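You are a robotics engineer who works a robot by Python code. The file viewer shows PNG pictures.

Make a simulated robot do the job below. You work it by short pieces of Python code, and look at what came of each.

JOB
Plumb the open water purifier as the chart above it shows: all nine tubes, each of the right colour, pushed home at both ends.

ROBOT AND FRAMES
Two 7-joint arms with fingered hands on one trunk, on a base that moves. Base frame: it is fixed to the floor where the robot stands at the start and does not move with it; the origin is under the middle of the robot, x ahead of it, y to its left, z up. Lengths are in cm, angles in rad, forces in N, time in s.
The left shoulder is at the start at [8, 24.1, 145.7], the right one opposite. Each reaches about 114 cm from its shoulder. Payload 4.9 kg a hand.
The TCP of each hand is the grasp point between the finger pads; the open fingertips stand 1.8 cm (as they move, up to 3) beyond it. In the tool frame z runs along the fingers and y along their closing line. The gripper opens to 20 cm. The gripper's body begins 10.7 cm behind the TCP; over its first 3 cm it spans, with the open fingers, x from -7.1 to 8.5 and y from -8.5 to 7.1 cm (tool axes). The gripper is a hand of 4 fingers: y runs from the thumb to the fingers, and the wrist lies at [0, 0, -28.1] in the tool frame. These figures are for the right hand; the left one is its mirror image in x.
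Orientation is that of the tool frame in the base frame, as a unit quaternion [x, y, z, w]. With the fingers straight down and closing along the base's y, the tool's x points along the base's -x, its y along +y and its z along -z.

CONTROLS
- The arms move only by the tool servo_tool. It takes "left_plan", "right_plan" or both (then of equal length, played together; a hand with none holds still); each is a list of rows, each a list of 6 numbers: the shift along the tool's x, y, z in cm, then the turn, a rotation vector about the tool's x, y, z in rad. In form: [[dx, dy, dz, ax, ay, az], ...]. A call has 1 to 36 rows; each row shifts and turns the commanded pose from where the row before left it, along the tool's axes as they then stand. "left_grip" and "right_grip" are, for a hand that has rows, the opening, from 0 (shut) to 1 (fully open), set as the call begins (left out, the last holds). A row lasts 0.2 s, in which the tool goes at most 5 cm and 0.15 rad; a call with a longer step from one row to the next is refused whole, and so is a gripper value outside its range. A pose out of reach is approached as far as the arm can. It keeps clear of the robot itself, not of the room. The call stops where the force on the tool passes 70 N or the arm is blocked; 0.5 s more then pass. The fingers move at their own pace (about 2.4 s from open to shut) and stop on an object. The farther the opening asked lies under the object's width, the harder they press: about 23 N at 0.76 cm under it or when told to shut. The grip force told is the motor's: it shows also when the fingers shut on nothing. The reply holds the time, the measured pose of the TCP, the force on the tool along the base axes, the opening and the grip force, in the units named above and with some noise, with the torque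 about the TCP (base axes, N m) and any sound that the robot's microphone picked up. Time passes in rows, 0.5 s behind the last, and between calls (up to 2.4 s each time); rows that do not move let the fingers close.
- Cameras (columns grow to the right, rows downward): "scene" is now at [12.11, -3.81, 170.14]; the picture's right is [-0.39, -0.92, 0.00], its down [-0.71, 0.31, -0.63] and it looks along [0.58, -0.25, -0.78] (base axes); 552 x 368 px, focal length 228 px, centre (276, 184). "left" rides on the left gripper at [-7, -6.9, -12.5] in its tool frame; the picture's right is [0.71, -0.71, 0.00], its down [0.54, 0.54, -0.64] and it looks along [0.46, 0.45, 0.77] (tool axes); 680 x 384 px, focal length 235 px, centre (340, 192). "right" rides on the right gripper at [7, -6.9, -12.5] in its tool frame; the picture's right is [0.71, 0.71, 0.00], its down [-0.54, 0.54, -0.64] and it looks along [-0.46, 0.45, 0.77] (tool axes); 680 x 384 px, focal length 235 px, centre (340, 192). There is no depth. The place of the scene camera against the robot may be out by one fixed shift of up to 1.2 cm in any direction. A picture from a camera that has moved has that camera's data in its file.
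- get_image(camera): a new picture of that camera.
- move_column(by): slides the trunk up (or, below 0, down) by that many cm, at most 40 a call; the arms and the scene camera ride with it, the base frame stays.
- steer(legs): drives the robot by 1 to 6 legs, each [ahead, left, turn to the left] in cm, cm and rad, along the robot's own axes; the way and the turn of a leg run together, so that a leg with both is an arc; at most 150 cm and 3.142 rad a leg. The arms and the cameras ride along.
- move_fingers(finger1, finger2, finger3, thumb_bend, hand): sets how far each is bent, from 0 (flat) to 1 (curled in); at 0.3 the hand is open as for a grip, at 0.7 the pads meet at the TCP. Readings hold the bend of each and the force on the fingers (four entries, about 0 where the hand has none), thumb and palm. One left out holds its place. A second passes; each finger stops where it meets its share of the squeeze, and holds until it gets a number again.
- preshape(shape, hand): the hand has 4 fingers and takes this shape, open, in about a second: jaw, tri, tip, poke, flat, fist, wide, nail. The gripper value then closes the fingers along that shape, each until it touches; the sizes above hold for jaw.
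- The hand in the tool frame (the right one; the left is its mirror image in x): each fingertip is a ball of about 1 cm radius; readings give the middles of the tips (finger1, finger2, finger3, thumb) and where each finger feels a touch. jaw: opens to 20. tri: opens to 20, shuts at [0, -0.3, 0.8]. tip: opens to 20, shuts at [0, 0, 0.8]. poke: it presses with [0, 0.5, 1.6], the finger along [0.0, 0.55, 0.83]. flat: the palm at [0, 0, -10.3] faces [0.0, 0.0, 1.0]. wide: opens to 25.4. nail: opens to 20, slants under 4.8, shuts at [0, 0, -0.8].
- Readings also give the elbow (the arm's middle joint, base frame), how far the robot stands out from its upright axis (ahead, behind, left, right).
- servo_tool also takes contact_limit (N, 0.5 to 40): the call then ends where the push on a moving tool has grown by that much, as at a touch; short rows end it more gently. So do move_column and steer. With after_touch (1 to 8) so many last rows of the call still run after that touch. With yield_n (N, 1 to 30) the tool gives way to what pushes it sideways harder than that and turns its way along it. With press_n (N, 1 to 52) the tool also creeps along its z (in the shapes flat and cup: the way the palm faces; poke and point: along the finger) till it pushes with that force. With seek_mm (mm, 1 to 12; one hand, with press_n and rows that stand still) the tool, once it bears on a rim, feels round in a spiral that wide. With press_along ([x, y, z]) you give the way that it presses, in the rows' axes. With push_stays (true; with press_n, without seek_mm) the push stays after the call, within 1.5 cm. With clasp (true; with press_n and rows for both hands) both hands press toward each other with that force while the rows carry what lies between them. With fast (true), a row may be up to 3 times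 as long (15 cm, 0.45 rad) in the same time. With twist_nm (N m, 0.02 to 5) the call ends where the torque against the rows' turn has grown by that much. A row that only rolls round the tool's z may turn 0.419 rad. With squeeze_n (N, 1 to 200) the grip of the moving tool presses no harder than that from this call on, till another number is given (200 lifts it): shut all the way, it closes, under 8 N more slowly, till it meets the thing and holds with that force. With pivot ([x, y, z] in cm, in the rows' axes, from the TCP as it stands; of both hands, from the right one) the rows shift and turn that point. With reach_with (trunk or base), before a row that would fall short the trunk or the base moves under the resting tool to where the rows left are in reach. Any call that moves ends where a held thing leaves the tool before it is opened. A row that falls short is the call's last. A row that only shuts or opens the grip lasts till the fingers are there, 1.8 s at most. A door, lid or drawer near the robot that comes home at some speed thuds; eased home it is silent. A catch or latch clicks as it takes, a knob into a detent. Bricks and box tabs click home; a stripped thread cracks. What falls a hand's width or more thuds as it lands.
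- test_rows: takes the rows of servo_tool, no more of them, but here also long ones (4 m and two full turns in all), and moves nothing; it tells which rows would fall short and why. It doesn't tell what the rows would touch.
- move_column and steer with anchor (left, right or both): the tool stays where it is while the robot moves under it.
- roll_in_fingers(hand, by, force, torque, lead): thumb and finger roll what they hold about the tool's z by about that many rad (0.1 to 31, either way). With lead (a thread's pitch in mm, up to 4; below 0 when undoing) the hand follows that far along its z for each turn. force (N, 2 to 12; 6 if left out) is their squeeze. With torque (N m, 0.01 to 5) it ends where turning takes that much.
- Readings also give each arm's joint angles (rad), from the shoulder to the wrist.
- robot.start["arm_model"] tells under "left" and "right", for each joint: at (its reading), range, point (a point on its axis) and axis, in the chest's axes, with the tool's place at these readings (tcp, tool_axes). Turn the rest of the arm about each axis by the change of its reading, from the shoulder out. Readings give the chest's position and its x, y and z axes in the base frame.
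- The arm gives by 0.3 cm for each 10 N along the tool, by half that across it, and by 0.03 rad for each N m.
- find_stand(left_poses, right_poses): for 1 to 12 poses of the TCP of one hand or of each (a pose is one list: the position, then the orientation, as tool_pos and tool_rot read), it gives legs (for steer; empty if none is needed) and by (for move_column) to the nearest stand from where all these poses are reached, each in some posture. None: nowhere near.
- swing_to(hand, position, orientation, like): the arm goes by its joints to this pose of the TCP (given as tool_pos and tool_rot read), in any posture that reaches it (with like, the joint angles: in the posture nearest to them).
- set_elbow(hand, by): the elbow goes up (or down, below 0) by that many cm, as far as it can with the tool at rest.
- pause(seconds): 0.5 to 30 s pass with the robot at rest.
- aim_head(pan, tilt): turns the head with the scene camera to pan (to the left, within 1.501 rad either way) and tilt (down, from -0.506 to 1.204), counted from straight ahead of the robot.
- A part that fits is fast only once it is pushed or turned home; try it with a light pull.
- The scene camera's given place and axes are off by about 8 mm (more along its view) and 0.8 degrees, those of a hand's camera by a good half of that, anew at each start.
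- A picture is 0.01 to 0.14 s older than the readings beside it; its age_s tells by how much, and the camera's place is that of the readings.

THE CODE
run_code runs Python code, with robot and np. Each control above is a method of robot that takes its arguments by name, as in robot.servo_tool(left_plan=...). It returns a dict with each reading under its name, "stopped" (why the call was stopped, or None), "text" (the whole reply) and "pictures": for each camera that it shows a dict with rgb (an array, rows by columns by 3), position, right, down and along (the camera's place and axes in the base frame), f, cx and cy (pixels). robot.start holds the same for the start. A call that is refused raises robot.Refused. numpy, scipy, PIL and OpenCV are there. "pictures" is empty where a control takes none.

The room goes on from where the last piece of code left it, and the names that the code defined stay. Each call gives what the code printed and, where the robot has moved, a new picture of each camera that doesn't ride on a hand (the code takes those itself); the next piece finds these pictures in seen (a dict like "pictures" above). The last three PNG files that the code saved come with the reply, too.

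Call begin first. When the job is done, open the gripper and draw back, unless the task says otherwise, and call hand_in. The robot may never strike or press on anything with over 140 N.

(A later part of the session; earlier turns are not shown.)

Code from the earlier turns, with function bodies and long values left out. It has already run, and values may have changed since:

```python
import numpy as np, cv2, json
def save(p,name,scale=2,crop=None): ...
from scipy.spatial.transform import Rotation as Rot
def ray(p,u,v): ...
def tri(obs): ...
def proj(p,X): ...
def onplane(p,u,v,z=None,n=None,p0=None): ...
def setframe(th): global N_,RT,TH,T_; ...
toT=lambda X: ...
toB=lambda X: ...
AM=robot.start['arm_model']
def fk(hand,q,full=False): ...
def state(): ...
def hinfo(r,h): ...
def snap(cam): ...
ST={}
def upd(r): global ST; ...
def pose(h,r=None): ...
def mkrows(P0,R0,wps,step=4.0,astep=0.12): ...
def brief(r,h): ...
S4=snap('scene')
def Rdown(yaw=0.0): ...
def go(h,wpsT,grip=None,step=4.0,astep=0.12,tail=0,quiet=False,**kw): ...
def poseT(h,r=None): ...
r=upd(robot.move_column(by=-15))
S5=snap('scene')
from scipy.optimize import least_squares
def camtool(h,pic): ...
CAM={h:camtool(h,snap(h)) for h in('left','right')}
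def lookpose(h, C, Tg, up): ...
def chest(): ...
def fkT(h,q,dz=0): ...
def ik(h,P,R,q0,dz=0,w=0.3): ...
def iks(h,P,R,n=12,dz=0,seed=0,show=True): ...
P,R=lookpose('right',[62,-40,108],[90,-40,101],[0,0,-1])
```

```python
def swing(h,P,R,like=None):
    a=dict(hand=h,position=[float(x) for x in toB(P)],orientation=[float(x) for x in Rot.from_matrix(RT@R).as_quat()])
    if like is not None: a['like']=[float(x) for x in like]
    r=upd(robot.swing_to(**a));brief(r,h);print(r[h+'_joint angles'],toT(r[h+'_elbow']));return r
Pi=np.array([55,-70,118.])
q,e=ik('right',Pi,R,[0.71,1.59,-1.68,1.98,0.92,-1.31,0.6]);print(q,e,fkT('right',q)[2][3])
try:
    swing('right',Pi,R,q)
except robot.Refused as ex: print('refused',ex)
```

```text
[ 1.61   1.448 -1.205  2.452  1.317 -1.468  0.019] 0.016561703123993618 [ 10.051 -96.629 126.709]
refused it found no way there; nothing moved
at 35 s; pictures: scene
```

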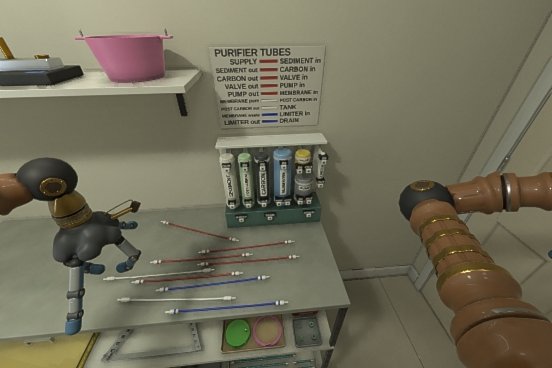

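```python
path=[ST['right_joint angles'],[0.4,1.0,0.8,1.9,1.3,1.3,-0.4],[0.6,0.7,0.3,1.7,1.1,0.6,-0.1],[0.9,0.6,-0.2,1.6,1.0,-0.2,0.1],[1.2,0.9,-0.8,1.7,1.0,-0.9,0.3],[1.3,1.4,-1.4,1.9,1.0,-1.35,0.3]]
for a,b in zip(path[:-1],path[1:]):
    for f in (0.5,1):
        q=np.array(a)*(1-f)+np.array(b)*f
        P_,R_,pts=fkT('right',q);print(q.round(2),'tcp',P_.round(0),'z',R_[:,2].round(2),'el',pts[3].round(0),'wr',pts[5].round(0))
```

```text
[ 0.31  1.2   0.99  1.97  1.43  1.65 -0.54] tcp [  19. -107.  119.] z [-0.53 -0.29 -0.8 ] el [ 47. -68. 117.] wr [ 34. -99. 141.]
[ 0.4  1.   0.8  1.9  1.3  1.3 -0.4] tcp [  15. -113.  130.] z [-0.83 -0.49 -0.28] el [ 43. -70. 109.] wr [ 38. -99. 138.]
[ 0.5   0.85  0.55  1.8   1.2   0.95 -0.25] tcp [  25. -117.  142.] z [-0.69 -0.66  0.3 ] el [ 38. -71. 104.] wr [ 45. -99. 134.]
[ 0.6  0.7  0.3  1.7  1.1  0.6 -0.1] tcp [  45. -118.  144.] z [-0.21 -0.72  0.66] el [ 33. -71.  99.] wr [ 51. -98. 126.]
[0.75 0.65 0.05 1.65 1.05 0.2  0.  ] tcp [  62. -114.  142.] z [ 0.33 -0.61  0.72] el [ 30. -73.  98.] wr [ 53. -97. 122.]
[ 0.9  0.6 -0.2  1.6  1.  -0.2  0.1] tcp [  77. -108.  130.] z [ 0.79 -0.41  0.46] el [ 26. -74.  96.] wr [ 55. -96. 117.]
[ 1.05  0.75 -0.5   1.65  1.   -0.55  0.2 ] tcp [ 84. -95. 131.] z [ 0.97 -0.08  0.22] el [ 26. -80. 100.] wr [ 57. -93. 125.]
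[ 1.2  0.9 -0.8  1.7  1.  -0.9  0.3] tcp [ 85. -87. 123.] z [ 0.97  0.1  -0.21] el [ 24. -85. 105.] wr [ 58. -90. 129.]
[ 1.25  1.15 -1.1   1.8   1.   -1.12  0.3 ] tcp [ 83. -78. 118.] z [ 0.83  0.1  -0.55] el [ 25. -90. 114.] wr [ 60. -81. 133.]
[ 1.3   1.4  -1.4   1.9   1.   -1.35  0.3 ] tcp [ 76. -79. 110.] z [ 0.57 -0.15 -0.81] el [ 24. -93. 124.] wr [ 60. -75. 132.]
at 35 s; pictures: none, as the robot has not moved
```

```python
upd(robot.servo_tool(right_plan=[[0]*6],right_grip=0.2))
path=[[0.1,1.0,0.8,1.9,1.3,1.3,-0.4],[0.3,0.7,0.3,1.8,1.1,0.6,-0.1],[0.7,0.5,-0.2,1.8,1.0,-0.2,0.1],[1.25,0.8,-0.8,1.95,1.0,-0.9,0.3],[1.3,1.4,-1.4,2.1,1.0,-1.35,0.3]]
for q in path:
    P_,R_,pts=fkT('right',q);print('target',P_.round(0))
    try: r=swing('right',P_,R_,q)
    except robot.Refused as ex: print('refused',ex);break
    if r['stopped']:break
```

```text
target [  33. -108.  130.]
right t 42.4 posT [  32.69 -108.23  129.9 ] F [-0.7  0.2 -0.4] w 4.01 gf 0.0 stop None
[-0.209, 1.852, 1.623, 1.92, 0.051, 0.628, 0.499] [ 51.093 -47.26  143.09 ]
target [  58. -102.  148.]
refused it found no way there; nothing moved
at 42 s; pictures: scene
```

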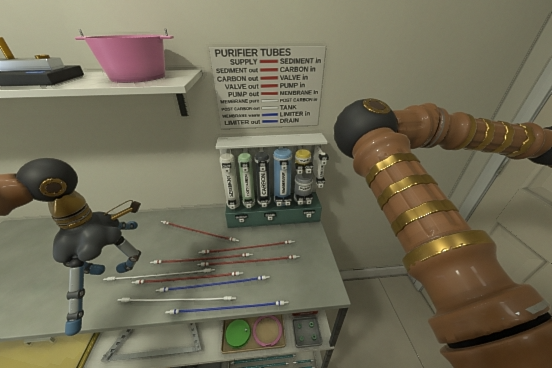

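```python
def jinfo(h): print(h,ST[h+'_joint angles'],'elbow',toT(ST[h+'_elbow']).round(1),'chest',toT(ST['chest position']).round(1))
for i in range(2):
    r=upd(robot.set_elbow(hand='right',by=-25));brief(r,'right');jinfo('right')
```

```text
right t 44.7 posT [  32.85 -108.32  129.96] F [ 0.5  0.3 -0.1] w 4.01 gf 0.0 stop None
right [-0.084, 1.232, 1.11, 1.92, 1.063, 1.007, -0.288] elbow [ 50.8 -52.3 117.7] chest [  0.5 -28.1 130.8]
right t 46.9 posT [  32.73 -108.3   129.75] F [ 0.2 -1.1 -0.1] w 4.01 gf 0.0 stop None
   > right hand out of reach, approached as far as the arm can: row 1
right [0.506, 0.81, 0.255, 1.918, 1.564, 1.688, -0.468] elbow [ 37.9 -70.2 102.8] chest [  0.4 -28.2 130.5]
at 47 s; pictures: scene
```

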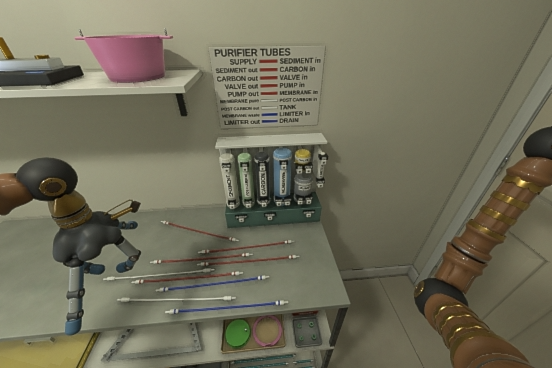

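```python
path=[[0.45,0.7,0.15,1.85,1.3,1.0,-0.3],[0.5,0.6,0.0,1.8,1.1,0.4,-0.1],[0.7,0.5,-0.3,1.8,1.0,-0.2,0.1],[1.15,0.8,-0.8,1.95,1.0,-0.9,0.3]]
for q in path:
    P_,R_,pts=fkT('right',q);print('target',P_.round(0))
    r=go('right',(P_,R_));jinfo('right')
    if r['stopped']:break
```

```text
target [  47. -105.  145.]
right t 48.9 posT [  47.21 -105.34  144.75] F [-0.3  0.5  0. ] w 4.01 gf 0.0 stop None
   > right joints allow a turn about the tool's z of: [3.316, -2.618]
right [0.606, 0.689, -0.047, 1.871, 1.393, 1.101, -0.333] elbow [ 34.1 -70.   98.8] chest [  0.5 -28.  130.7]
target [ 68. -95. 146.]
right t 50.7 posT [ 67.63 -95.46 146.25] F [-0.3  0.2  0.4] w 4.01 gf 0.0 stop None
   > right joints allow a turn about the tool's z of: [3.316, -4.887]
right [0.73, 0.611, -0.3, 1.831, 1.346, 0.529, -0.258] elbow [ 30.3 -70.4  96.3] chest [  0.5 -28.  130.7]
target [ 84. -82. 132.]
right t 52.6 posT [ 83.67 -81.62 131.76] F [ 1.1  0.7 -0.4] w 4.01 gf 0.1 stop None
   > right joints allow a turn about the tool's z of: [4.538, -3.491]
right [1.155, 0.677, -0.948, 1.817, 2.227, 0.176, -0.88] elbow [ 23.2 -78.3  97.2] chest [  0.5 -28.  130.6]
target [ 82. -73. 127.]
right t 55.2 posT [ 82.09 -72.58 127.36] F [0.5 0.3 0.2] w 4.01 gf 0.0 stop None
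   > right joints allow a turn about the tool's z of: [3.665, -3.316]
right [1.466, 1.714, -1.693, 1.97, 2.88, 0.223, -0.791] elbow [ 16.6 -96.  136.6] chest [  0.5 -28.1 130.7]
at 55 s; pictures: scene
```

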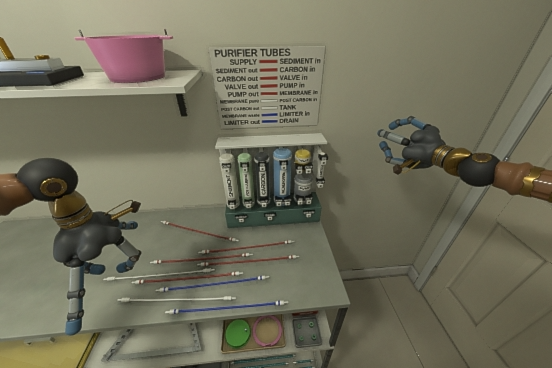

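```python
P,R=lookpose('right',[58,-48,108],[90,-46,101],[0,0,-1])
r=swing('right',P+[-3,-14,8],R,[0.9,1.59,-1.68,2.1,0.92,-1.31,0.6])
r=go('right',(P,R),grip=1.0);jinfo('right')
a=snap('right');save(a['rgb'][::-1,::-1],'r.png',2)
VIEW=[a]
```

```text
right t 59.7 posT [ 70.18 -61.14 111.99] F [-0.1  0.4 -0.4] w 4.01 gf 0.2 stop None
[1.267, 1.676, -1.525, 2.215, 1.138, -1.154, 0.23] [ 25.19  -93.107 135.27 ]
right t 61.8 posT [ 73.38 -46.95 104.5 ] F [0.5 0.9 0.8] w 19.76 gf 0.1 stop None
   > right joints allow a turn about the tool's z of: [5.236, -2.269]
right [0.929, 1.56, -1.665, 2.161, 0.867, -1.279, 0.51] elbow [ 38.4 -85.5 130. ] chest [  0.5 -28.1 131. ]
at 62 s; pictures: scene, r.png
```

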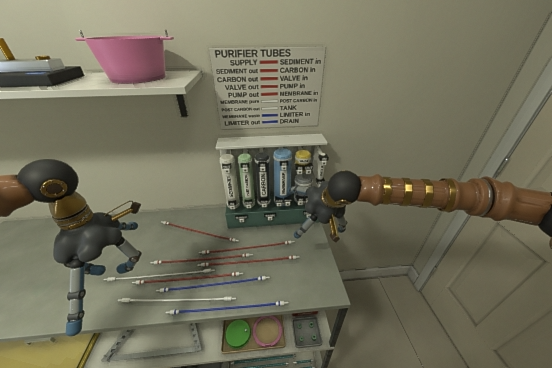

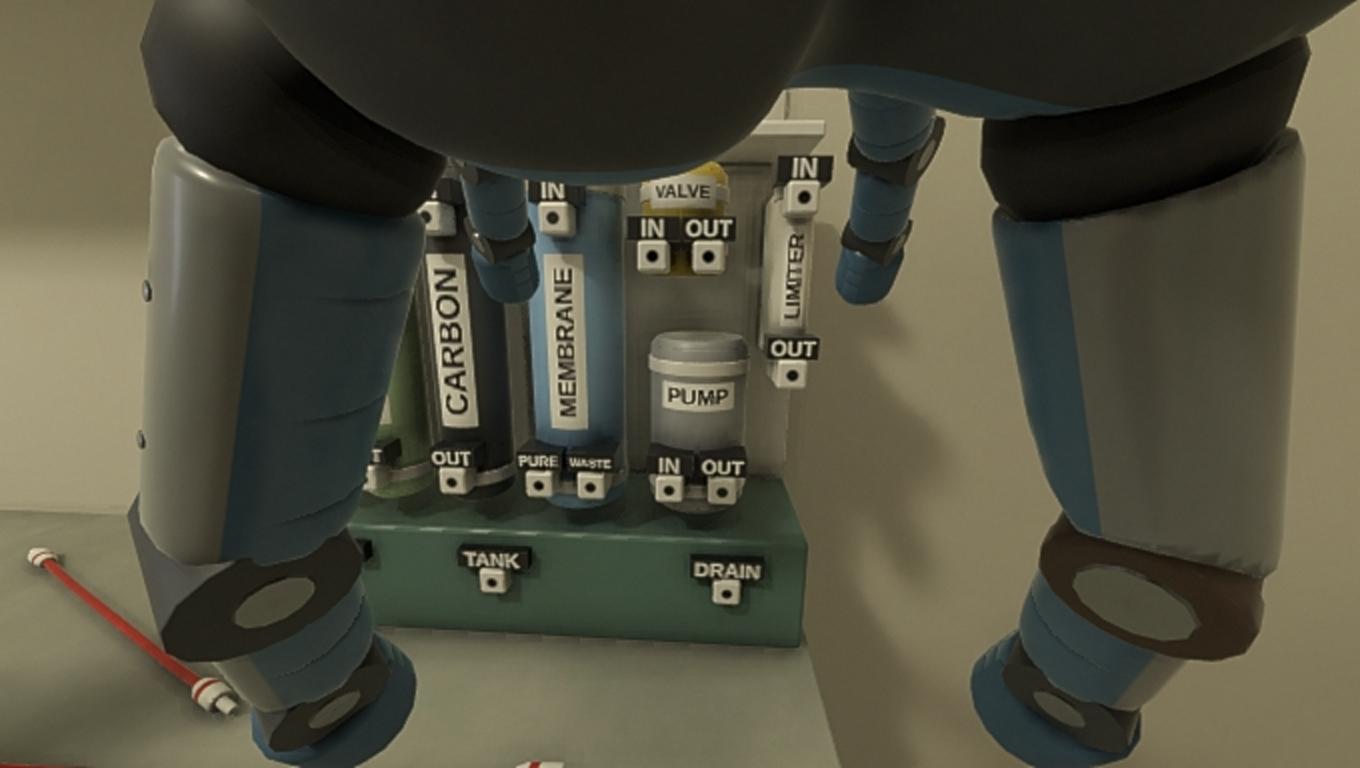

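```python
def vsnap(h):
    r=upd(robot.pause(seconds=0.5));p=snap(h);p['tool']=pose(h,r);p['hand']=h;p['tips']=np.array(r[h+'_fingertips']);p['q']=r[h+'_joint angles'];return p
VIEW=[vsnap('right')]
for C,Tg in [([61,-56,103],[90,-54,100]),([61,-44,102],[90,-44,99]),([61,-32,102],[90,-32,99]),([61,-21,102],[90,-22,99]),([62,-21,114],[90,-22,111]),([62,-33,114],[90,-33,111]),([62,-46,114],[90,-46,111]),([62,-58,114],[90,-55,111])]:
    P,R=lookpose('right',C,Tg,[0,0,-1])
    r=go('right',(P,R),quiet=True)
    if r['stopped']:break
    VIEW.append(vsnap('right'));print(poseT('right')[0],P)
jinfo('right')
def tile(ims,n):
    ims=list(ims)
    while len(ims)%n: ims.append(np.zeros_like(ims[0]))
    return np.vstack([np.hstack(ims[i:i+n]) for i in range(0,len(ims),n)])
save(tile([v['rgb'][::-1,::-1][30:370,170:510] for v in VIEW[1:]],4),'r.png',1.3)
```

```text
[ 76.527 -54.995 100.75 ] [ 76.539 -54.905 100.953]
[ 76.62  -43.737 100.04 ] [ 76.577 -43.977  99.949]
[ 76.631 -32.005 100.1  ] [ 76.577 -31.977  99.949]
[ 76.655 -21.551  99.97 ] [ 76.569 -21.513  99.95 ]
[ 77.448 -21.778 111.83 ] [ 77.561 -21.532 111.893]
[ 77.402 -32.941 111.82 ] [ 77.57  -32.977 111.892]
[ 77.557 -45.984 111.71 ] [ 77.57  -45.977 111.892]
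[ 77.403 -56.255 111.97 ] [ 77.48  -56.318 111.902]
right [1.11, 1.51, -1.484, 2.105, 0.942, -1.208, 0.192] elbow [ 31.8 -90.2 128.3] chest [  0.5 -28.  130.4]
at 77 s; pictures: scene, r.png
```

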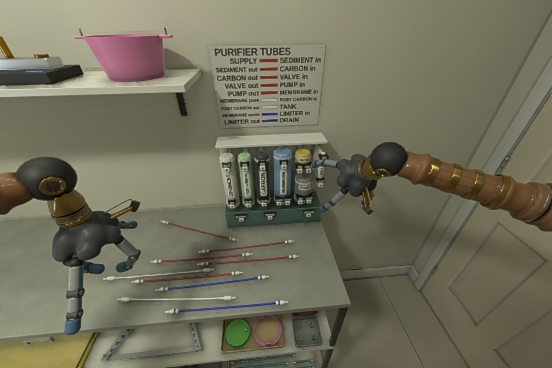

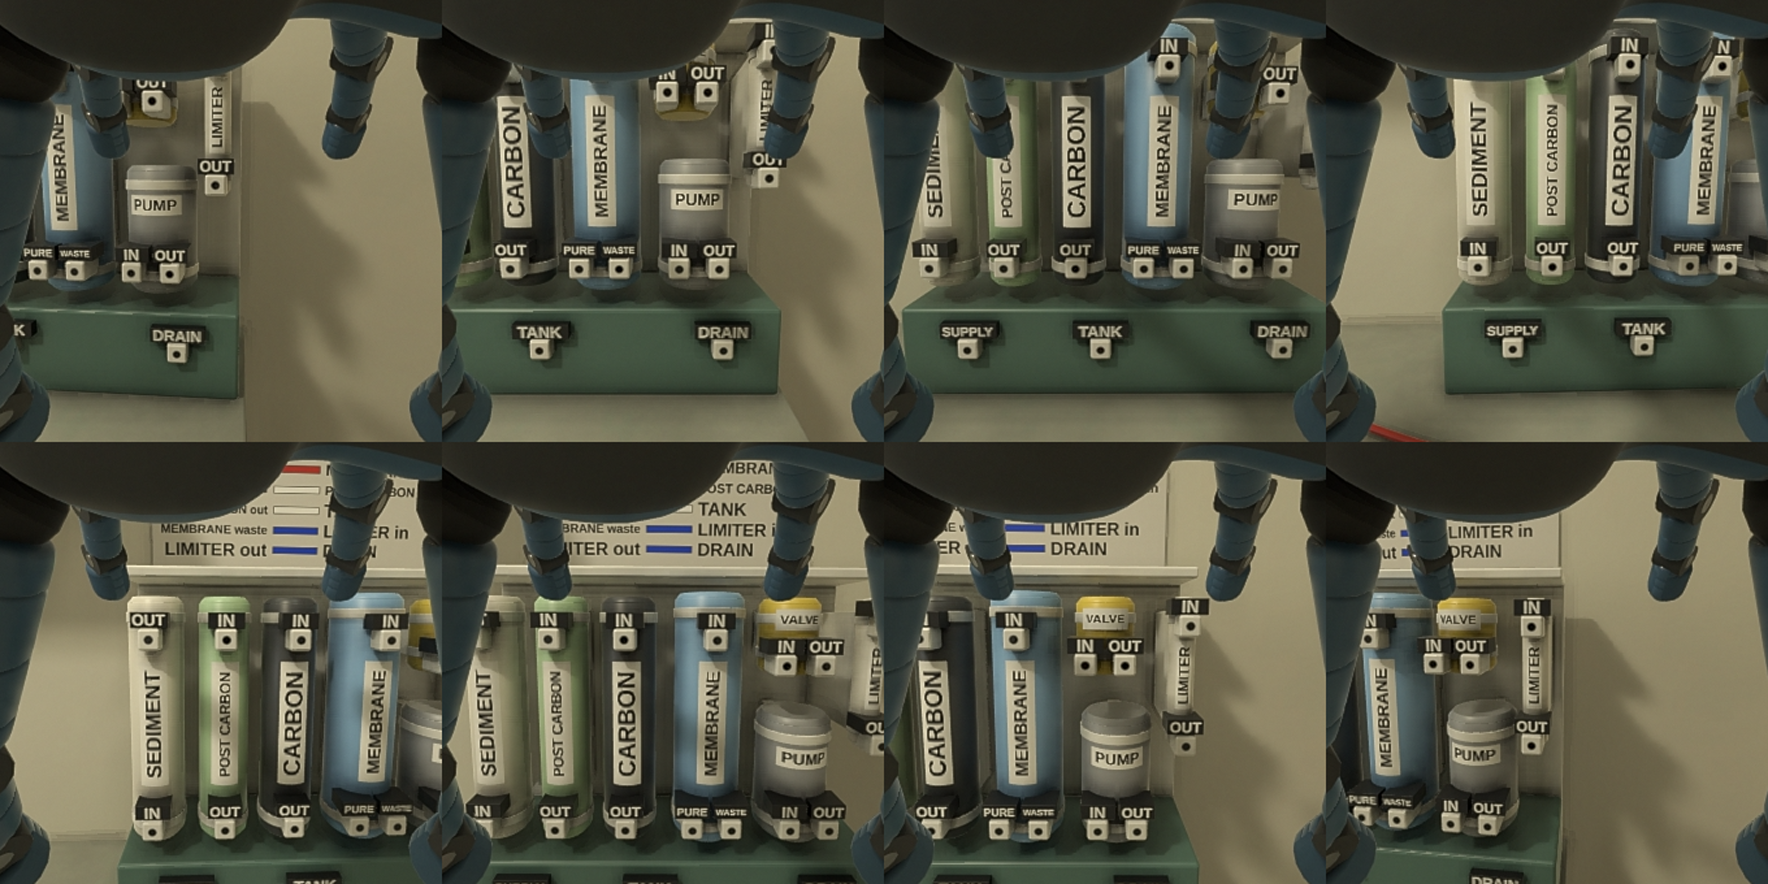

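```python
def tp(k,x,y):
    col=(k-1)%4;row=(k-1)//4
    u=(x-442*col+0.5)/1.3-0.5+170;v=(y-442*row+0.5)/1.3-0.5+30
    return VIEW[k],679-u,383-v
man={'SED_OUT':[(5,148,639),(6,483,640)],'PC_IN':[(5,226,639),(6,549,640)],'CARB_IN':[(5,301,639),(6,623,640)],'MEM_IN':[(6,716,640),(7,1013,639)],
'V_IN':[(6,787,666),(7,1085,665)],'V_OUT':[(6,826,666),(7,1125,665)],'L_IN':[(7,1191,625),(8,1531,626)],'L_OUT':[(7,1186,746),(8,1531,745)],
'SED_IN':[(3,929,268),(4,1478,267)],'PC_OUT':[(3,1003,268),(4,1552,267)],'CARB_OUT':[(2,510,268),(3,1075,268)],'PURE':[(2,579,268),(3,1143,268)],'WASTE':[(2,619,268),(3,1183,268)],
'P_IN':[(2,679,269),(3,1242,268)],'P_OUT':[(2,719,269),(3,1282,268)],'SUPPLY':[(3,967,349),(4,1513,348)],'TANK':[(2,539,350),(3,1100,349)],'DRAIN':[(2,723,350),(3,1281,349)]}
PORT={}
for k,v in man.items():
    X,e=tri([tp(*a) for a in v]);PORT[k]=X;print(k,toT(X).round(2),e)
def gray(p): return p['rgb'].astype(float).mean(2)
def holefit(p,uv,rad):
    # dark blob on a light face near uv; returns centroid, area, contrast
    g=gray(p);H,W=g.shape;u,v=uv;R_=int(np.ceil(rad*3))+3
    if not(R_<u<W-R_-1 and R_<v<H-R_-1): return None
    u0,v0=int(round(u)),int(round(v));sub=g[v0-R_:v0+R_+1,u0-R_:u0+R_+1]
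    yy,xx=np.mgrid[-R_:R_+1,-R_:R_+1]
    k=cv2.GaussianBlur(sub,(0,0),max(0.8,rad*0.5))-cv2.GaussianBlur(sub,(0,0),max(1.6,rad*1.3))
    k[np.hypot(xx,yy)>rad*1.3+2]=1e9
    iy,ix=np.unravel_index(k.argmin(),k.shape);cx,cy=ix-R_,iy-R_
    for it in range(4):
        d=np.hypot(xx-cx,yy-cy);ring=sub[(d>rad*1.45)&(d<rad*1.9)]
        if len(ring)<3:return None
        hi=np.median(ring);lo=sub[d<max(1.1,rad*0.55)].mean()
        if hi-lo<35:return None
        w=np.clip((hi-0.15*(hi-lo)-sub)/(0.7*(hi-lo)),0,1)*(d<rad*1.5)
        cx,cy=(w*xx).sum()/w.sum(),(w*yy).sum()/w.sum()
    return u0+cx,v0+cy,np.sqrt(w.sum()/np.pi),hi-lo,np.std(ring)/(hi-lo)
OBS=[]
for i,p in enumerate(VIEW):
    for k,X in PORT.items():
        z=(X-p['position'])@p['along'];rad=0.38*p['f']/z
        f=holefit(p,proj(p,X),rad)
        if f and f[4]<0.2 and 0.7<f[2]/rad<1.3: OBS.append((i,k,f[0],f[1],f[2]*z/p['f']))
print(len(OBS),np.median([o[4] for o in OBS]))
for k in PORT:
    ob=[(VIEW[i],u,v) for i,kk,u,v,_ in OBS if kk==k]
    if len(ob)>1:
        X,e=tri(ob);PORT[k]=X;print(k,toT(X).round(2),e)
```

```text
SED_OUT [ 92.54 -14.85 111.81] [0.1, 0.1]
PC_IN [ 89.78 -22.54 112.01] [0.08, 0.08]
CARB_IN [ 89.38 -29.41 112.05] [0.06, 0.06]
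MEM_IN [ 88.87 -37.77 112.02] [0.04, 0.04]
V_IN [ 88.68 -44.15 109.74] [0.03, 0.03]
V_OUT [ 88.79 -47.71 109.74] [0.03, 0.03]
L_IN [ 89.42 -53.65 113.35] [0.08, 0.08]
L_OUT [ 89.52 -53.6  101.99] [0.08, 0.08]
SED_IN [ 89.57 -15.42  93.49] [0.08, 0.08]
PC_OUT [ 89.6  -22.5   93.45] [0.1, 0.1]
CARB_OUT [ 88.91 -29.49  93.72] [0.03, 0.03]
PURE [ 89.13 -35.92  93.65] [0.02, 0.02]
WASTE [ 89.11 -39.72  93.65] [0.02, 0.02]
P_IN [ 89.27 -45.41  93.56] [0.06, 0.06]
P_OUT [ 89.21 -49.21  93.58] [0.05, 0.05]
SUPPLY [ 89.51 -18.69  85.3 ] [0.07, 0.07]
TANK [ 89.09 -31.83  85.51] [0.07, 0.07]
DRAIN [ 89.56 -49.85  85.21] [0.02, 0.02]
90 0.3673773377051738
PC_IN [ 89.42 -22.54 112.04] [0.0, 0.0]
CARB_IN [ 89.26 -29.41 112.06] [0.06, 0.05, 0.06]
MEM_IN [ 89.1  -37.83 112.06] [0.18, 0.13, 0.06, 0.13, 0.07, 0.17]
V_IN [ 89.03 -44.24 109.77] [0.14, 0.02, 0.05, 0.19, 0.09]
V_OUT [ 88.98 -47.83 109.77] [0.13, 0.09, 0.03, 0.07, 0.06, 0.19, 0.1]
L_IN [ 89.21 -53.65 113.35] [0.14, 0.19, 0.05]
L_OUT [ 89.12 -53.59 102.16] [0.13, 0.05, 0.03, 0.04, 0.18, 0.08]
SED_IN [ 89.11 -15.51  93.66] [0.16, 0.13, 0.14, 0.02, 0.09]
PC_OUT [ 89.45 -22.52  93.44] [0.11, 0.04, 0.05, 0.07]
CARB_OUT [ 89.32 -29.36  93.52] [0.15, 0.1, 0.11, 0.08, 0.08, 0.09]
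PURE [ 89.18 -35.85  93.57] [0.19, 0.13, 0.05, 0.12, 0.11, 0.13, 0.09, 0.11]
WASTE [ 89.23 -39.66  93.56] [0.18, 0.13, 0.04, 0.12, 0.1, 0.13, 0.09, 0.13, 0.06]
P_IN [ 89.11 -45.39  93.61] [0.15, 0.06, 0.08, 0.05, 0.01, 0.14, 0.09]
P_OUT [ 89.14 -49.18  93.59] [0.14, 0.05, 0.06, 0.05, 0.02, 0.15, 0.08]
SUPPLY [ 89.32 -18.67  85.33] [0.09, 0.1, 0.08]
TANK [ 89.4  -31.74  85.28] [0.15, 0.1, 0.09, 0.1]
DRAIN [ 89.18 -49.77  85.43] [0.14, 0.06, 0.07, 0.04]
at 77 s; pictures: none, as the robot has not moved
```

```python
for p in VIEW:
    P,R=p['tool'];print((R.T@(p['position']-P)).round(2),Rot.from_matrix(R.T@np.stack([p['right'],p['down'],p['along']],1)).as_rotvec().round(4))
def rollup(a): return [0,np.sin(a),-np.cos(a)]
for C,Tg,a in [([60,-46,107],[90,-45,102],0.8),([60,-40,106],[90,-42,102],1.5),([60,-34,106],[90,-36,102],0.7),([60,-34,106],[90,-34,102],-0.7),([60,-38,106],[90,-34,102],-1.3),([62,-44,118],[90,-40,100],-0.5)]:
    P,R=lookpose('right',C,Tg,rollup(a))
    r=go('right',(P,R),quiet=True)
    if r['stopped']:break
    VIEW.append(vsnap('right'));print(poseT('right')[0],P);jinfo('right')
save(tile([v['rgb'][::-1,::-1][30:370,170:510] for v in VIEW[9:]],3),'r.png',1.0)
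```

```text
[  6.89  -6.98 -12.41] [-0.661 -0.274  0.753]
[  7.    -6.89 -12.54] [-0.661 -0.272  0.754]
[  6.94  -6.99 -12.49] [-0.66  -0.275  0.751]
[  6.85  -7.04 -12.47] [-0.662 -0.273  0.753]
[  7.2   -6.94 -12.39] [-0.66  -0.276  0.752]
[  7.19  -6.87 -12.45] [-0.662 -0.274  0.751]
[  7.06  -6.94 -12.46] [-0.659 -0.278  0.752]
[  7.09  -6.84 -12.44] [-0.66  -0.274  0.752]
[  7.05  -6.98 -12.49] [-0.661 -0.275  0.752]
[ 75.517 -44.976 104.27 ] [ 75.426 -45.153 104.139]
right [1.157, 1.045, -1.48, 2.108, 0.913, -0.953, 0.52] elbow [ 27.6 -86.1 108.6] chest [  0.4 -28.1 130.6]
[ 75.461 -40.598 103.9  ] [ 75.562 -40.599 103.918]
right [1.311, 0.583, -1.532, 2.093, 0.834, -0.606, 0.654] elbow [ 18.6 -75.1  93.4] chest [  0.4 -28.  130.5]
[ 75.525 -34.619 103.54 ] [ 75.512 -34.734 103.612]
right [0.881, 0.948, -1.428, 2.145, 0.536, -1.222, 0.74] elbow [ 34.9 -77.7 104.8] chest [  0.4 -27.9 130.6]
[ 75.569 -34.432 103.61 ] [ 75.522 -34.265 103.579]
right [0.342, 1.531, -1.778, 1.897, 0.651, -1.883, 0.361] elbow [ 51.7 -63.1 128.3] chest [  0.7 -27.8 130.9]
[ 75.348 -36.401 103.87 ] [ 75.469 -36.354 103.797]
right [0.169, 1.742, -2.159, 1.913, 0.639, -1.922, 0.192] elbow [ 52.6 -56.  135.8] chest [  0.6 -27.8 130.3]
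[ 75.052 -42.203 109.16 ] [ 74.942 -42.361 109.243]
right [0.576, 1.74, -1.644, 1.866, 1.222, -1.618, -0.005] elbow [ 47.4 -73.  138.1] chest [  0.5 -27.9 131. ]
at 93 s; pictures: scene, r.png
```

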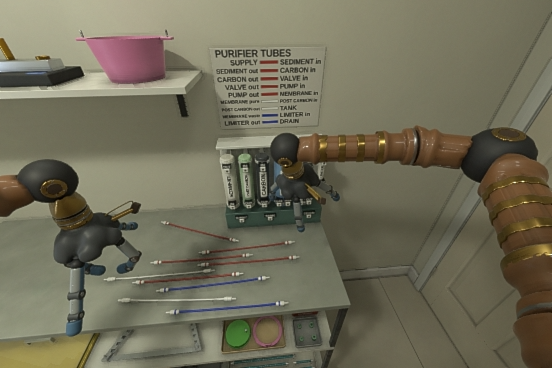

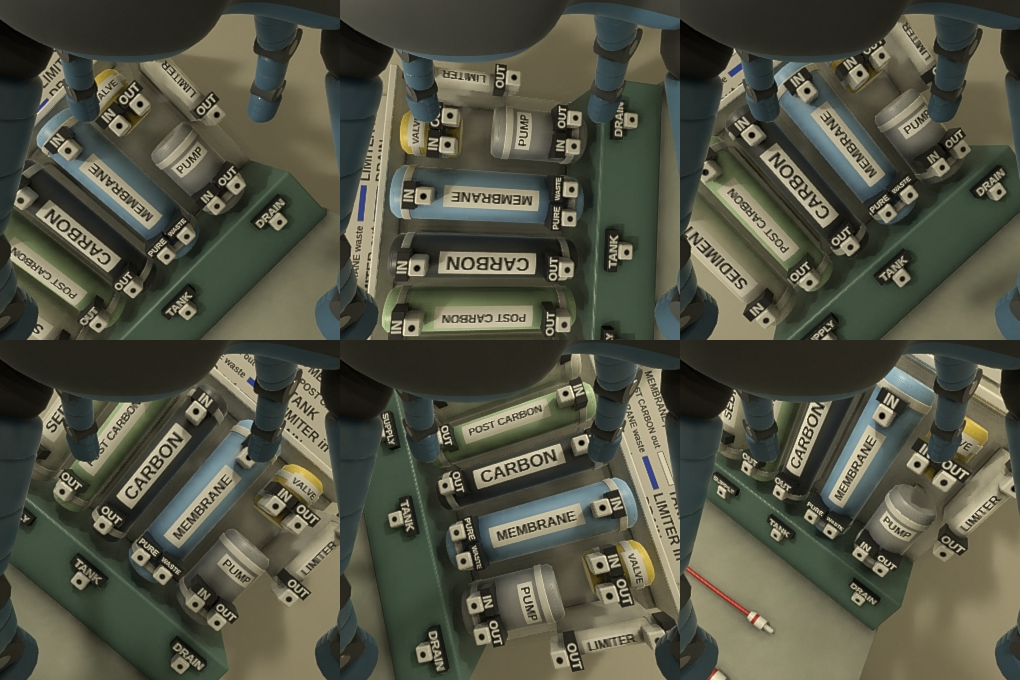

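```python
PORT['SED_OUT']=toB([89.2,-15.5,112.05])
def Rc(p): return Rot.from_matrix(np.stack([p['right'],p['down'],p['along']],1)).as_matrix()
CORR={'right':np.zeros(7),'left':np.zeros(7)}
def corr(p,c):
    R=Rc(p);q=dict(p);q['position']=p['position']+R@c[:3];R2=R@Rot.from_rotvec(c[3:6]).as_matrix()
    q['right'],q['down'],q['along']=R2.T;q['f']=p['f']*(1+c[6]);return q
def findobs(views,c):
    O=[]
    for i,p in enumerate(views):
        pc=corr(p,c)
        for k,X in PORT.items():
            z=(X-pc['position'])@pc['along']
            if z<5: continue
            rad=0.37*p['f']/z
            f=holefit(p,proj(pc,X),rad)
            if f and f[4]<0.2 and 0.7<f[2]/rad<1.3: O.append((i,k,f[0],f[1]))
    return O
names=list(PORT)
def BA(views,O,c0,pervw=0.0,fixports=False):
    nv=len(views)
    def un(x): return x[:7],x[7:61].reshape(18,3),x[61:].reshape(nv,6)
    P0=np.array([PORT[k] for k in names])
    def f(x):
        c,Ps,dv=un(x);pcs=[corr(corr(p,np.r_[dv[i],0]),c) for i,p in enumerate(views)]
        res=[proj(pcs[i],Ps[names.index(k)])-[u,v] for i,k,u,v in O]
        return np.r_[np.concatenate(res)/0.2,c[:3]/0.5,c[3:6]/0.02,c[6]/0.01,(Ps-P0).ravel()/(0.01 if fixports else 2.0),(dv/np.array([pervw]*3+[pervw/60]*3)).ravel()]
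    x0=np.r_[c0,P0.ravel(),np.zeros(nv*6)]
    s=least_squares(f,x0,loss='soft_l1',max_nfev=25)
    return (*un(s.x),s.fun[:2*len(O)].reshape(-1,2)*0.2)
for it in range(2):
    O=findobs(VIEW,CORR['right'])
    c,Ps,dv,res=BA(VIEW,O,CORR['right'],0.05)
    CORR['right']=c
    for k,X in zip(names,Ps): PORT[k]=X
    print(len(O),c.round(4),np.median(np.abs(res)),res.std())
for k in names: print(k,toT(PORT[k]).round(2),sum(o[1]==k for o in O))
print(dv.round(3))
```

```text
167 [ 0.301  0.416  0.048  0.008 -0.003 -0.004  0.003] 0.027515334168626282 0.06735910506132983
167 [ 0.427  0.583  0.118  0.009 -0.004 -0.005  0.002] 0.025453875444043206 0.03744824430549733
SED_OUT [ 89.3  -15.26 112.33] 3
PC_IN [ 89.3  -22.27 112.34] 4
CARB_IN [ 89.3  -29.06 112.35] 8
MEM_IN [ 89.31 -37.47 112.37] 12
V_IN [ 89.3  -43.88 110.08] 11
V_OUT [ 89.3  -47.48 110.08] 13
L_IN [ 89.35 -53.27 113.7 ] 3
L_OUT [ 89.3  -53.29 102.48] 11
SED_IN [ 89.28 -15.3   93.82] 6
PC_OUT [ 89.31 -22.3   93.82] 9
CARB_OUT [ 89.29 -29.1   93.84] 11
PURE [ 89.29 -35.61  93.85] 14
WASTE [ 89.29 -39.41  93.86] 15
P_IN [ 89.29 -45.11  93.87] 13
P_OUT [ 89.29 -48.91  93.87] 13
SUPPLY [ 89.29 -18.51  85.61] 3
TANK [ 89.3  -31.52  85.63] 9
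DRAIN [ 89.29 -49.53  85.67] 9
[[ 0.05  -0.059 -0.096  0.     0.001  0.   ]
 [-0.036 -0.025  0.057  0.    -0.001 -0.   ]
 [-0.017  0.014  0.033 -0.    -0.     0.001]
 [ 0.058 -0.053 -0.01   0.     0.    -0.001]
 [-0.117  0.     0.036 -0.    -0.     0.   ]
 [-0.055 -0.027 -0.002  0.    -0.    -0.   ]
 [ 0.079  0.007  0.027 -0.     0.     0.   ]
 [-0.081  0.137 -0.019 -0.    -0.     0.   ]
 [ 0.046  0.009  0.017 -0.     0.     0.   ]
 [-0.087  0.007 -0.009 -0.    -0.001 -0.   ]
 [ 0.019  0.197 -0.125 -0.002  0.    -0.002]
 [-0.113  0.035  0.012 -0.    -0.001 -0.001]
 [ 0.009 -0.028  0.005  0.     0.     0.   ]
 [ 0.144  0.003 -0.03   0.     0.    -0.   ]
 [ 0.033 -0.001  0.009 -0.     0.     0.   ]]
at 93 s; pictures: none, as the robot has not moved
```

```python
CN={'right':(np.array([7,-6.9,-12.5]),None),'left':(np.array([-7,-6.9,-12.5]),None)}
CN['right']=(np.mean([p['tool'][1].T@(p['position']-p['tool'][0]) for p in VIEW],0),Rot.from_matrix([p['tool'][1].T@Rc(p) for p in VIEW]).mean().as_matrix())
print(CN['right'])
def fromtool(p):
    q=dict(p);P,R=p['tool'];o,M=CN[p['hand']];q['position']=P+R@o;q['right'],q['down'],q['along']=(R@M).T;return q
def BA2(views,O,c0,pervw,fixports=False):
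    nv=len(views);P0=np.array([PORT[k] for k in names])
    I=np.array([o[0] for o in O]);K=np.array([names.index(o[1]) for o in O]);UV=np.array([o[2:4] for o in O])
    Rs=np.array([Rc(p) for p in views]);Cs=np.array([p['position'] for p in views]);f0=views[0]['f']
    def un(x): return x[:7],x[7:61].reshape(18,3),x[61:].reshape(nv,6)
    def f(x):
        c,Ps,dv=un(x);R1=Rs@Rot.from_rotvec(dv[:,3:]).as_matrix();C1=Cs+np.einsum('nij,nj->ni',Rs,dv[:,:3])+R1@c[:3];R2=R1@Rot.from_rotvec(c[3:6]).as_matrix()
        d=np.einsum('nji,nj->ni',R2[I],Ps[K]-C1[I]);uv=np.array([340,192])+f0*(1+c[6])*d[:,:2]/d[:,2:]
        return np.r_[(uv-UV).ravel()/0.08,c[:3]/0.6,c[3:6]/0.02,c[6]/0.01,(Ps-P0).ravel()/(0.01 if fixports else 5.0),(dv/np.array([pervw]*3+[pervw/60]*3)).ravel()]
    s=least_squares(f,np.r_[c0,P0.ravel(),np.zeros(nv*6)],method='lm')
    cov=np.linalg.inv(s.jac.T@s.jac)
    return (*un(s.x),s.fun[:2*len(O)].reshape(-1,2)*0.08,np.sqrt(np.diag(cov))[:10])
for nm,vs in [('pic',VIEW),('tool',[fromtool(p) for p in VIEW])]:
    c,Ps,dv,res,sd=BA2(vs,O,CORR['right'],0.07)
    print(nm,c.round(4),sd.round(3),res.std(),dv.std(0).round(4),toT(Ps[names.index('PURE')]))
```

```text
(array([  7.012,  -6.944, -12.453]), array([[ 0.707, -0.542, -0.455],
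       [ 0.707,  0.542,  0.454],
       [ 0.001, -0.643,  0.766]]))
pic [ 0.498  0.659  0.242  0.009 -0.004 -0.004  0.002] [0.035 0.037 0.189 0.001 0.001 0.002 0.003 0.151 0.077 0.064] 0.0206746801281714 [0.055 0.049 0.051 0.001 0.001 0.001] [ 89.433 -35.516  93.927]
tool [ 0.462  0.706  0.199  0.008 -0.004 -0.001 -0.001] [0.035 0.037 0.189 0.001 0.001 0.002 0.003 0.151 0.077 0.064] 0.021498606755125216 [0.058 0.051 0.03  0.001 0.001 0.001] [ 89.307 -35.527  94.053]
at 93 s; pictures: none, as the robot has not moved
```

```python
CORR['right']=np.array([0.48,0.68,0.22,0.0085,-0.004,-0.0025,0.0005])
def blend(p):
    # mean of the camera pose told with the picture and that from the tool reading, then mount correction
    q=fromtool(p);q['position']=(q['position']+p['position'])/2
    q['right'],q['down'],q['along']=Rot.from_matrix([Rc(q),Rc(p)]).mean().as_matrix().T
    return q
c,Ps,dv,res,sd=BA2([blend(p) for p in VIEW],O,CORR['right'],0.06);print(c.round(4),dv.std(0).round(4))
CORR['right']=c
for k,X in zip(names,Ps): PORT[k]=X
PT={k:toT(PORT[k]) for k in names}
for k in names: print(k,PT[k].round(2))
def look(h):
    p=vsnap(h);q=corr(blend(p),CORR[h]);q['raw']=p;return q
r=go('right',[([70,-45,108],None),([66,-47,98],Rdown(-np.pi/2+0.3))]);jinfo('right')
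a=look('right')
im=a['rgb'].copy();im=cv2.resize(im,None,fx=2,fy=2,interpolation=cv2.INTER_CUBIC)
P,R=a['tool']
for t in a['tips']:
    X=P+R@t;uv=proj(a,X);z=(X-a['position'])@a['along'];cv2.circle(im,tuple(int(x) for x in uv*2+0.5),int(2*235/z),(255,0,0),1)
save(im,'r.png',1)
```

```text
[ 0.48   0.683  0.227  0.008 -0.004 -0.002  0.   ] [0.041 0.041 0.032 0.    0.001 0.001]
SED_OUT [ 89.39 -15.23 112.5 ]
PC_IN [ 89.37 -22.23 112.5 ]
CARB_IN [ 89.38 -29.02 112.5 ]
MEM_IN [ 89.37 -37.43 112.49]
V_IN [ 89.36 -43.82 110.19]
V_OUT [ 89.36 -47.42 110.18]
L_IN [ 89.37 -53.22 113.78]
L_OUT [ 89.37 -53.21 102.58]
SED_IN [ 89.38 -15.23  94.  ]
PC_OUT [ 89.39 -22.22  93.99]
CARB_OUT [ 89.37 -29.02  94.  ]
PURE [ 89.37 -35.52  93.99]
WASTE [ 89.37 -39.32  93.99]
P_IN [ 89.36 -45.02  93.99]
P_OUT [ 89.36 -48.82  93.98]
SUPPLY [ 89.38 -18.42  85.8 ]
TANK [ 89.38 -31.42  85.79]
DRAIN [ 89.37 -49.41  85.79]
right t 95.7 posT [ 65.99 -47.09  97.88] F [ 0.6 -0.3 -1. ] w 19.87 gf 0.0 stop None
   > right joints allow a turn about the tool's z of: [2.269, -3.665]
right [0.806, 1.461, -1.566, 1.873, 1.464, -1.606, 0.773] elbow [ 41.7 -81.4 125.4] chest [  0.6 -28.1 130.2]
at 96 s; pictures: scene, r.png
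```

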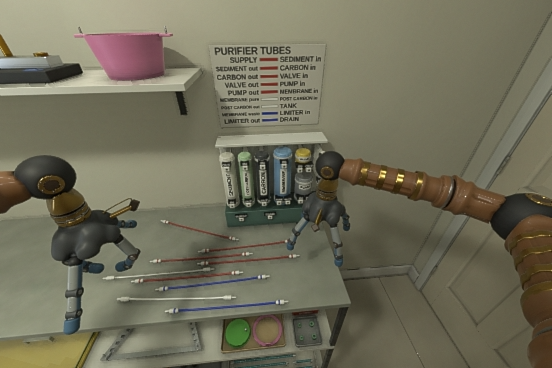

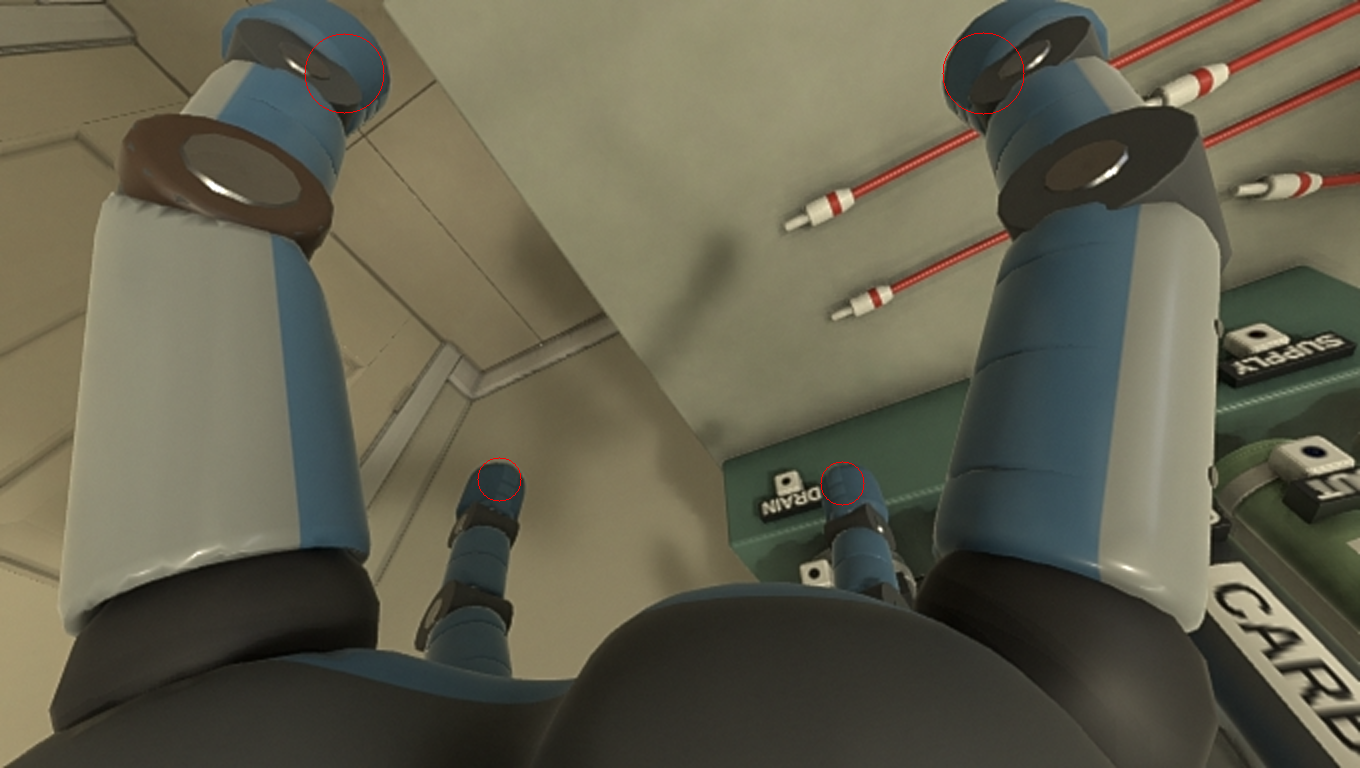

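```python
A1=a
print(toT(onplane(a,784/2,228/2,z=83.3)),toT(onplane(a,850/2,197/2,z=83.3)))
r=go('right',([68,-45,88],Rdown(-np.pi/2+0.7)));jinfo('right')
A2=look('right')
r=go('right',([68,-46,88],Rdown(-np.pi/2-0.3)));jinfo('right')
A3=look('right')
X=onplane(A1,817/2,212/2,z=83.3)
def zoom(p,X,half=40,scale=6):
    u,v=np.round(proj(p,X)).astype(int) if len(X)==3 else np.array(X,int)
    im=cv2.copyMakeBorder(p['rgb'],half,half,half,half,cv2.BORDER_CONSTANT)
    u=int(np.clip(u,0,p['rgb'].shape[1]-1));v=int(np.clip(v,0,p['rgb'].shape[0]-1))
    c=im[v:v+2*half,u:u+2*half]
    return cv2.resize(c,None,fx=scale,fy=scale,interpolation=cv2.INTER_CUBIC),(u-half,v-half)
zs=[zoom(p,X,45,6) for p in (A1,A2,A3)];print([z[1] for z in zs])
save(np.hstack([z[0] for z in zs]),'r.png',1)
```

```text
[ 70.367 -42.03   83.3  ] [ 70.428 -38.101  83.3  ]
right t 97.6 posT [ 67.74 -45.14  88.1 ] F [-0.  -1.1  0.4] w 19.87 gf 0.0 stop None
   > right joints allow a turn about the tool's z of: [2.793, -3.316]
right [0.74, 1.367, -1.693, 1.759, 1.346, -1.491, 0.339] elbow [ 43.  -78.3 120.6] chest [  0.6 -28.  130.2]
right t 100.3 posT [ 68.07 -46.02  88.13] F [ 0.8 -0.1  0.2] w 19.87 gf 0.0 stop None
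   > right joints allow a turn about the tool's z of: [1.92, -4.363]
right [0.761, 1.299, -1.627, 1.754, 1.292, -1.564, 1.307] elbow [ 42.1 -78.6 117.6] chest [  0.5 -28.  130. ]
[(363, 61), (350, 120), (355, 45)]
at 101 s; pictures: scene, r.png
```

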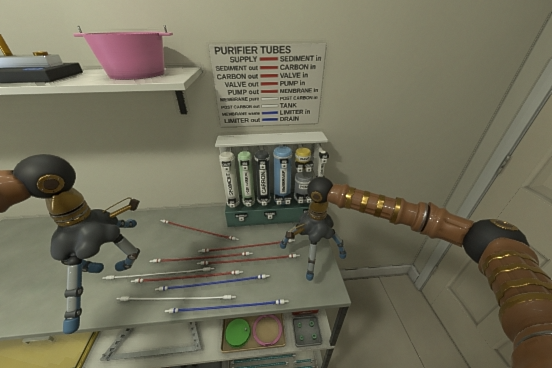

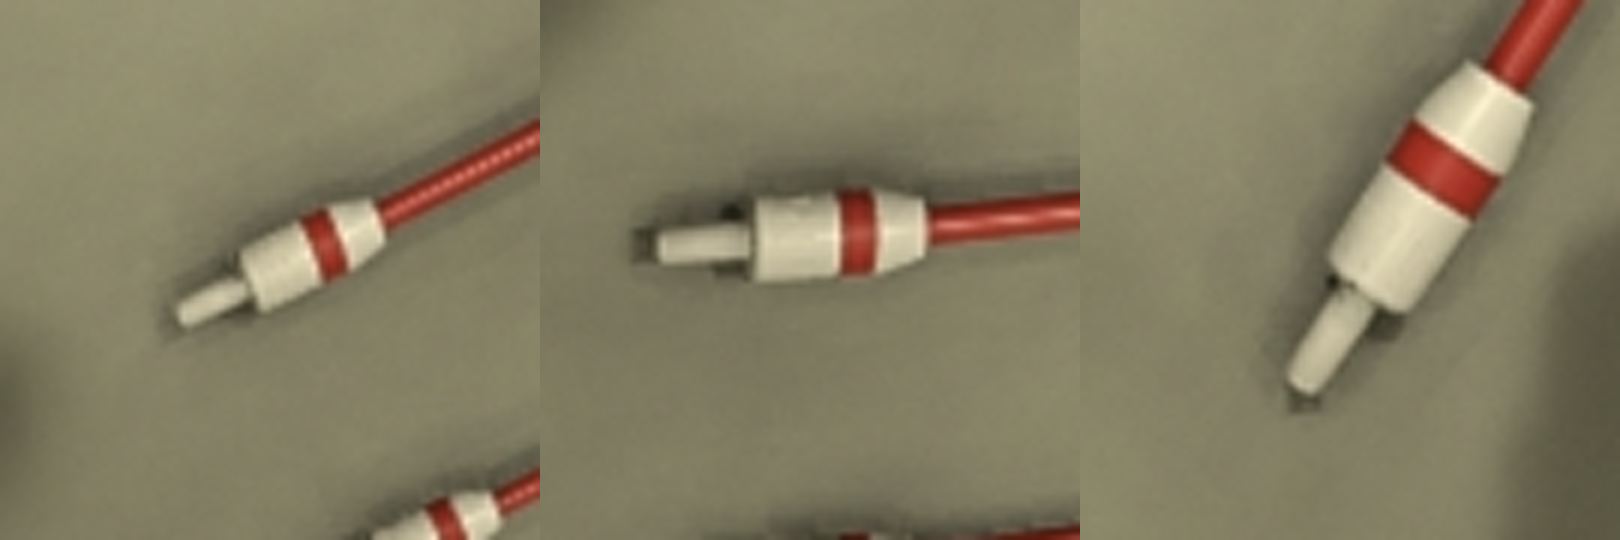

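```python
def zp(i,x,y,ps,zs,sc=6): return ps[i],zs[i][1][0]+(x+0.5)/sc-0.5,zs[i][1][1]+(y+0.5)/sc-0.5
ps=(A1,A2,A3)
F={}
for nm,pts in dict(tip=[(179,316),(117,245),(220,388)],sh=[(248,287),(214,240),(283,282)],band=[(323,246),(317,232),(365,170)],rear=[(380,218),(386,227),(428,82)]).items():
    X,e=tri([zp(i,*pts[i],ps,zs) for i in range(3)]);F[nm]=X;print(nm,toT(X).round(2),e)
z=(F['band']-A2['position'])@A2['along'];print('scale',z/235/6,'body',86*z/235/6,'stem',36*z/235/6)
upd(robot.pause(seconds=0.5))
r=go('right',[([68,-46,100],None),([66,-70,108],Rdown(-np.pi/2))])
robot.aim_head(pan=0.0,tilt=0.9)
S6=snap('scene');save(S6,'s.png',5,crop=(110,80,350,270))
```

```text
tip [ 71.57 -42.03  80.48] [0.12, 0.07, 0.1]
sh [ 71.54 -40.45  80.56] [0.09, 0.05, 0.04]
band [ 71.55 -38.78  80.53] [0.05, 0.05, 0.08]
rear [ 71.64 -37.58  80.37] [0.09, 0.04, 0.11]
scale 0.016663534743787924 body 1.4330639879657614 stem 0.5998872507763652
right t 104.6 posT [ 66.05 -69.75 107.81] F [ 0.4 -0.6  0.3] w 19.87 gf 0.0 stop None
   > right joints allow a turn about the tool's z of: [2.269, -3.491]
at 106 s; pictures: scene, s.png
```

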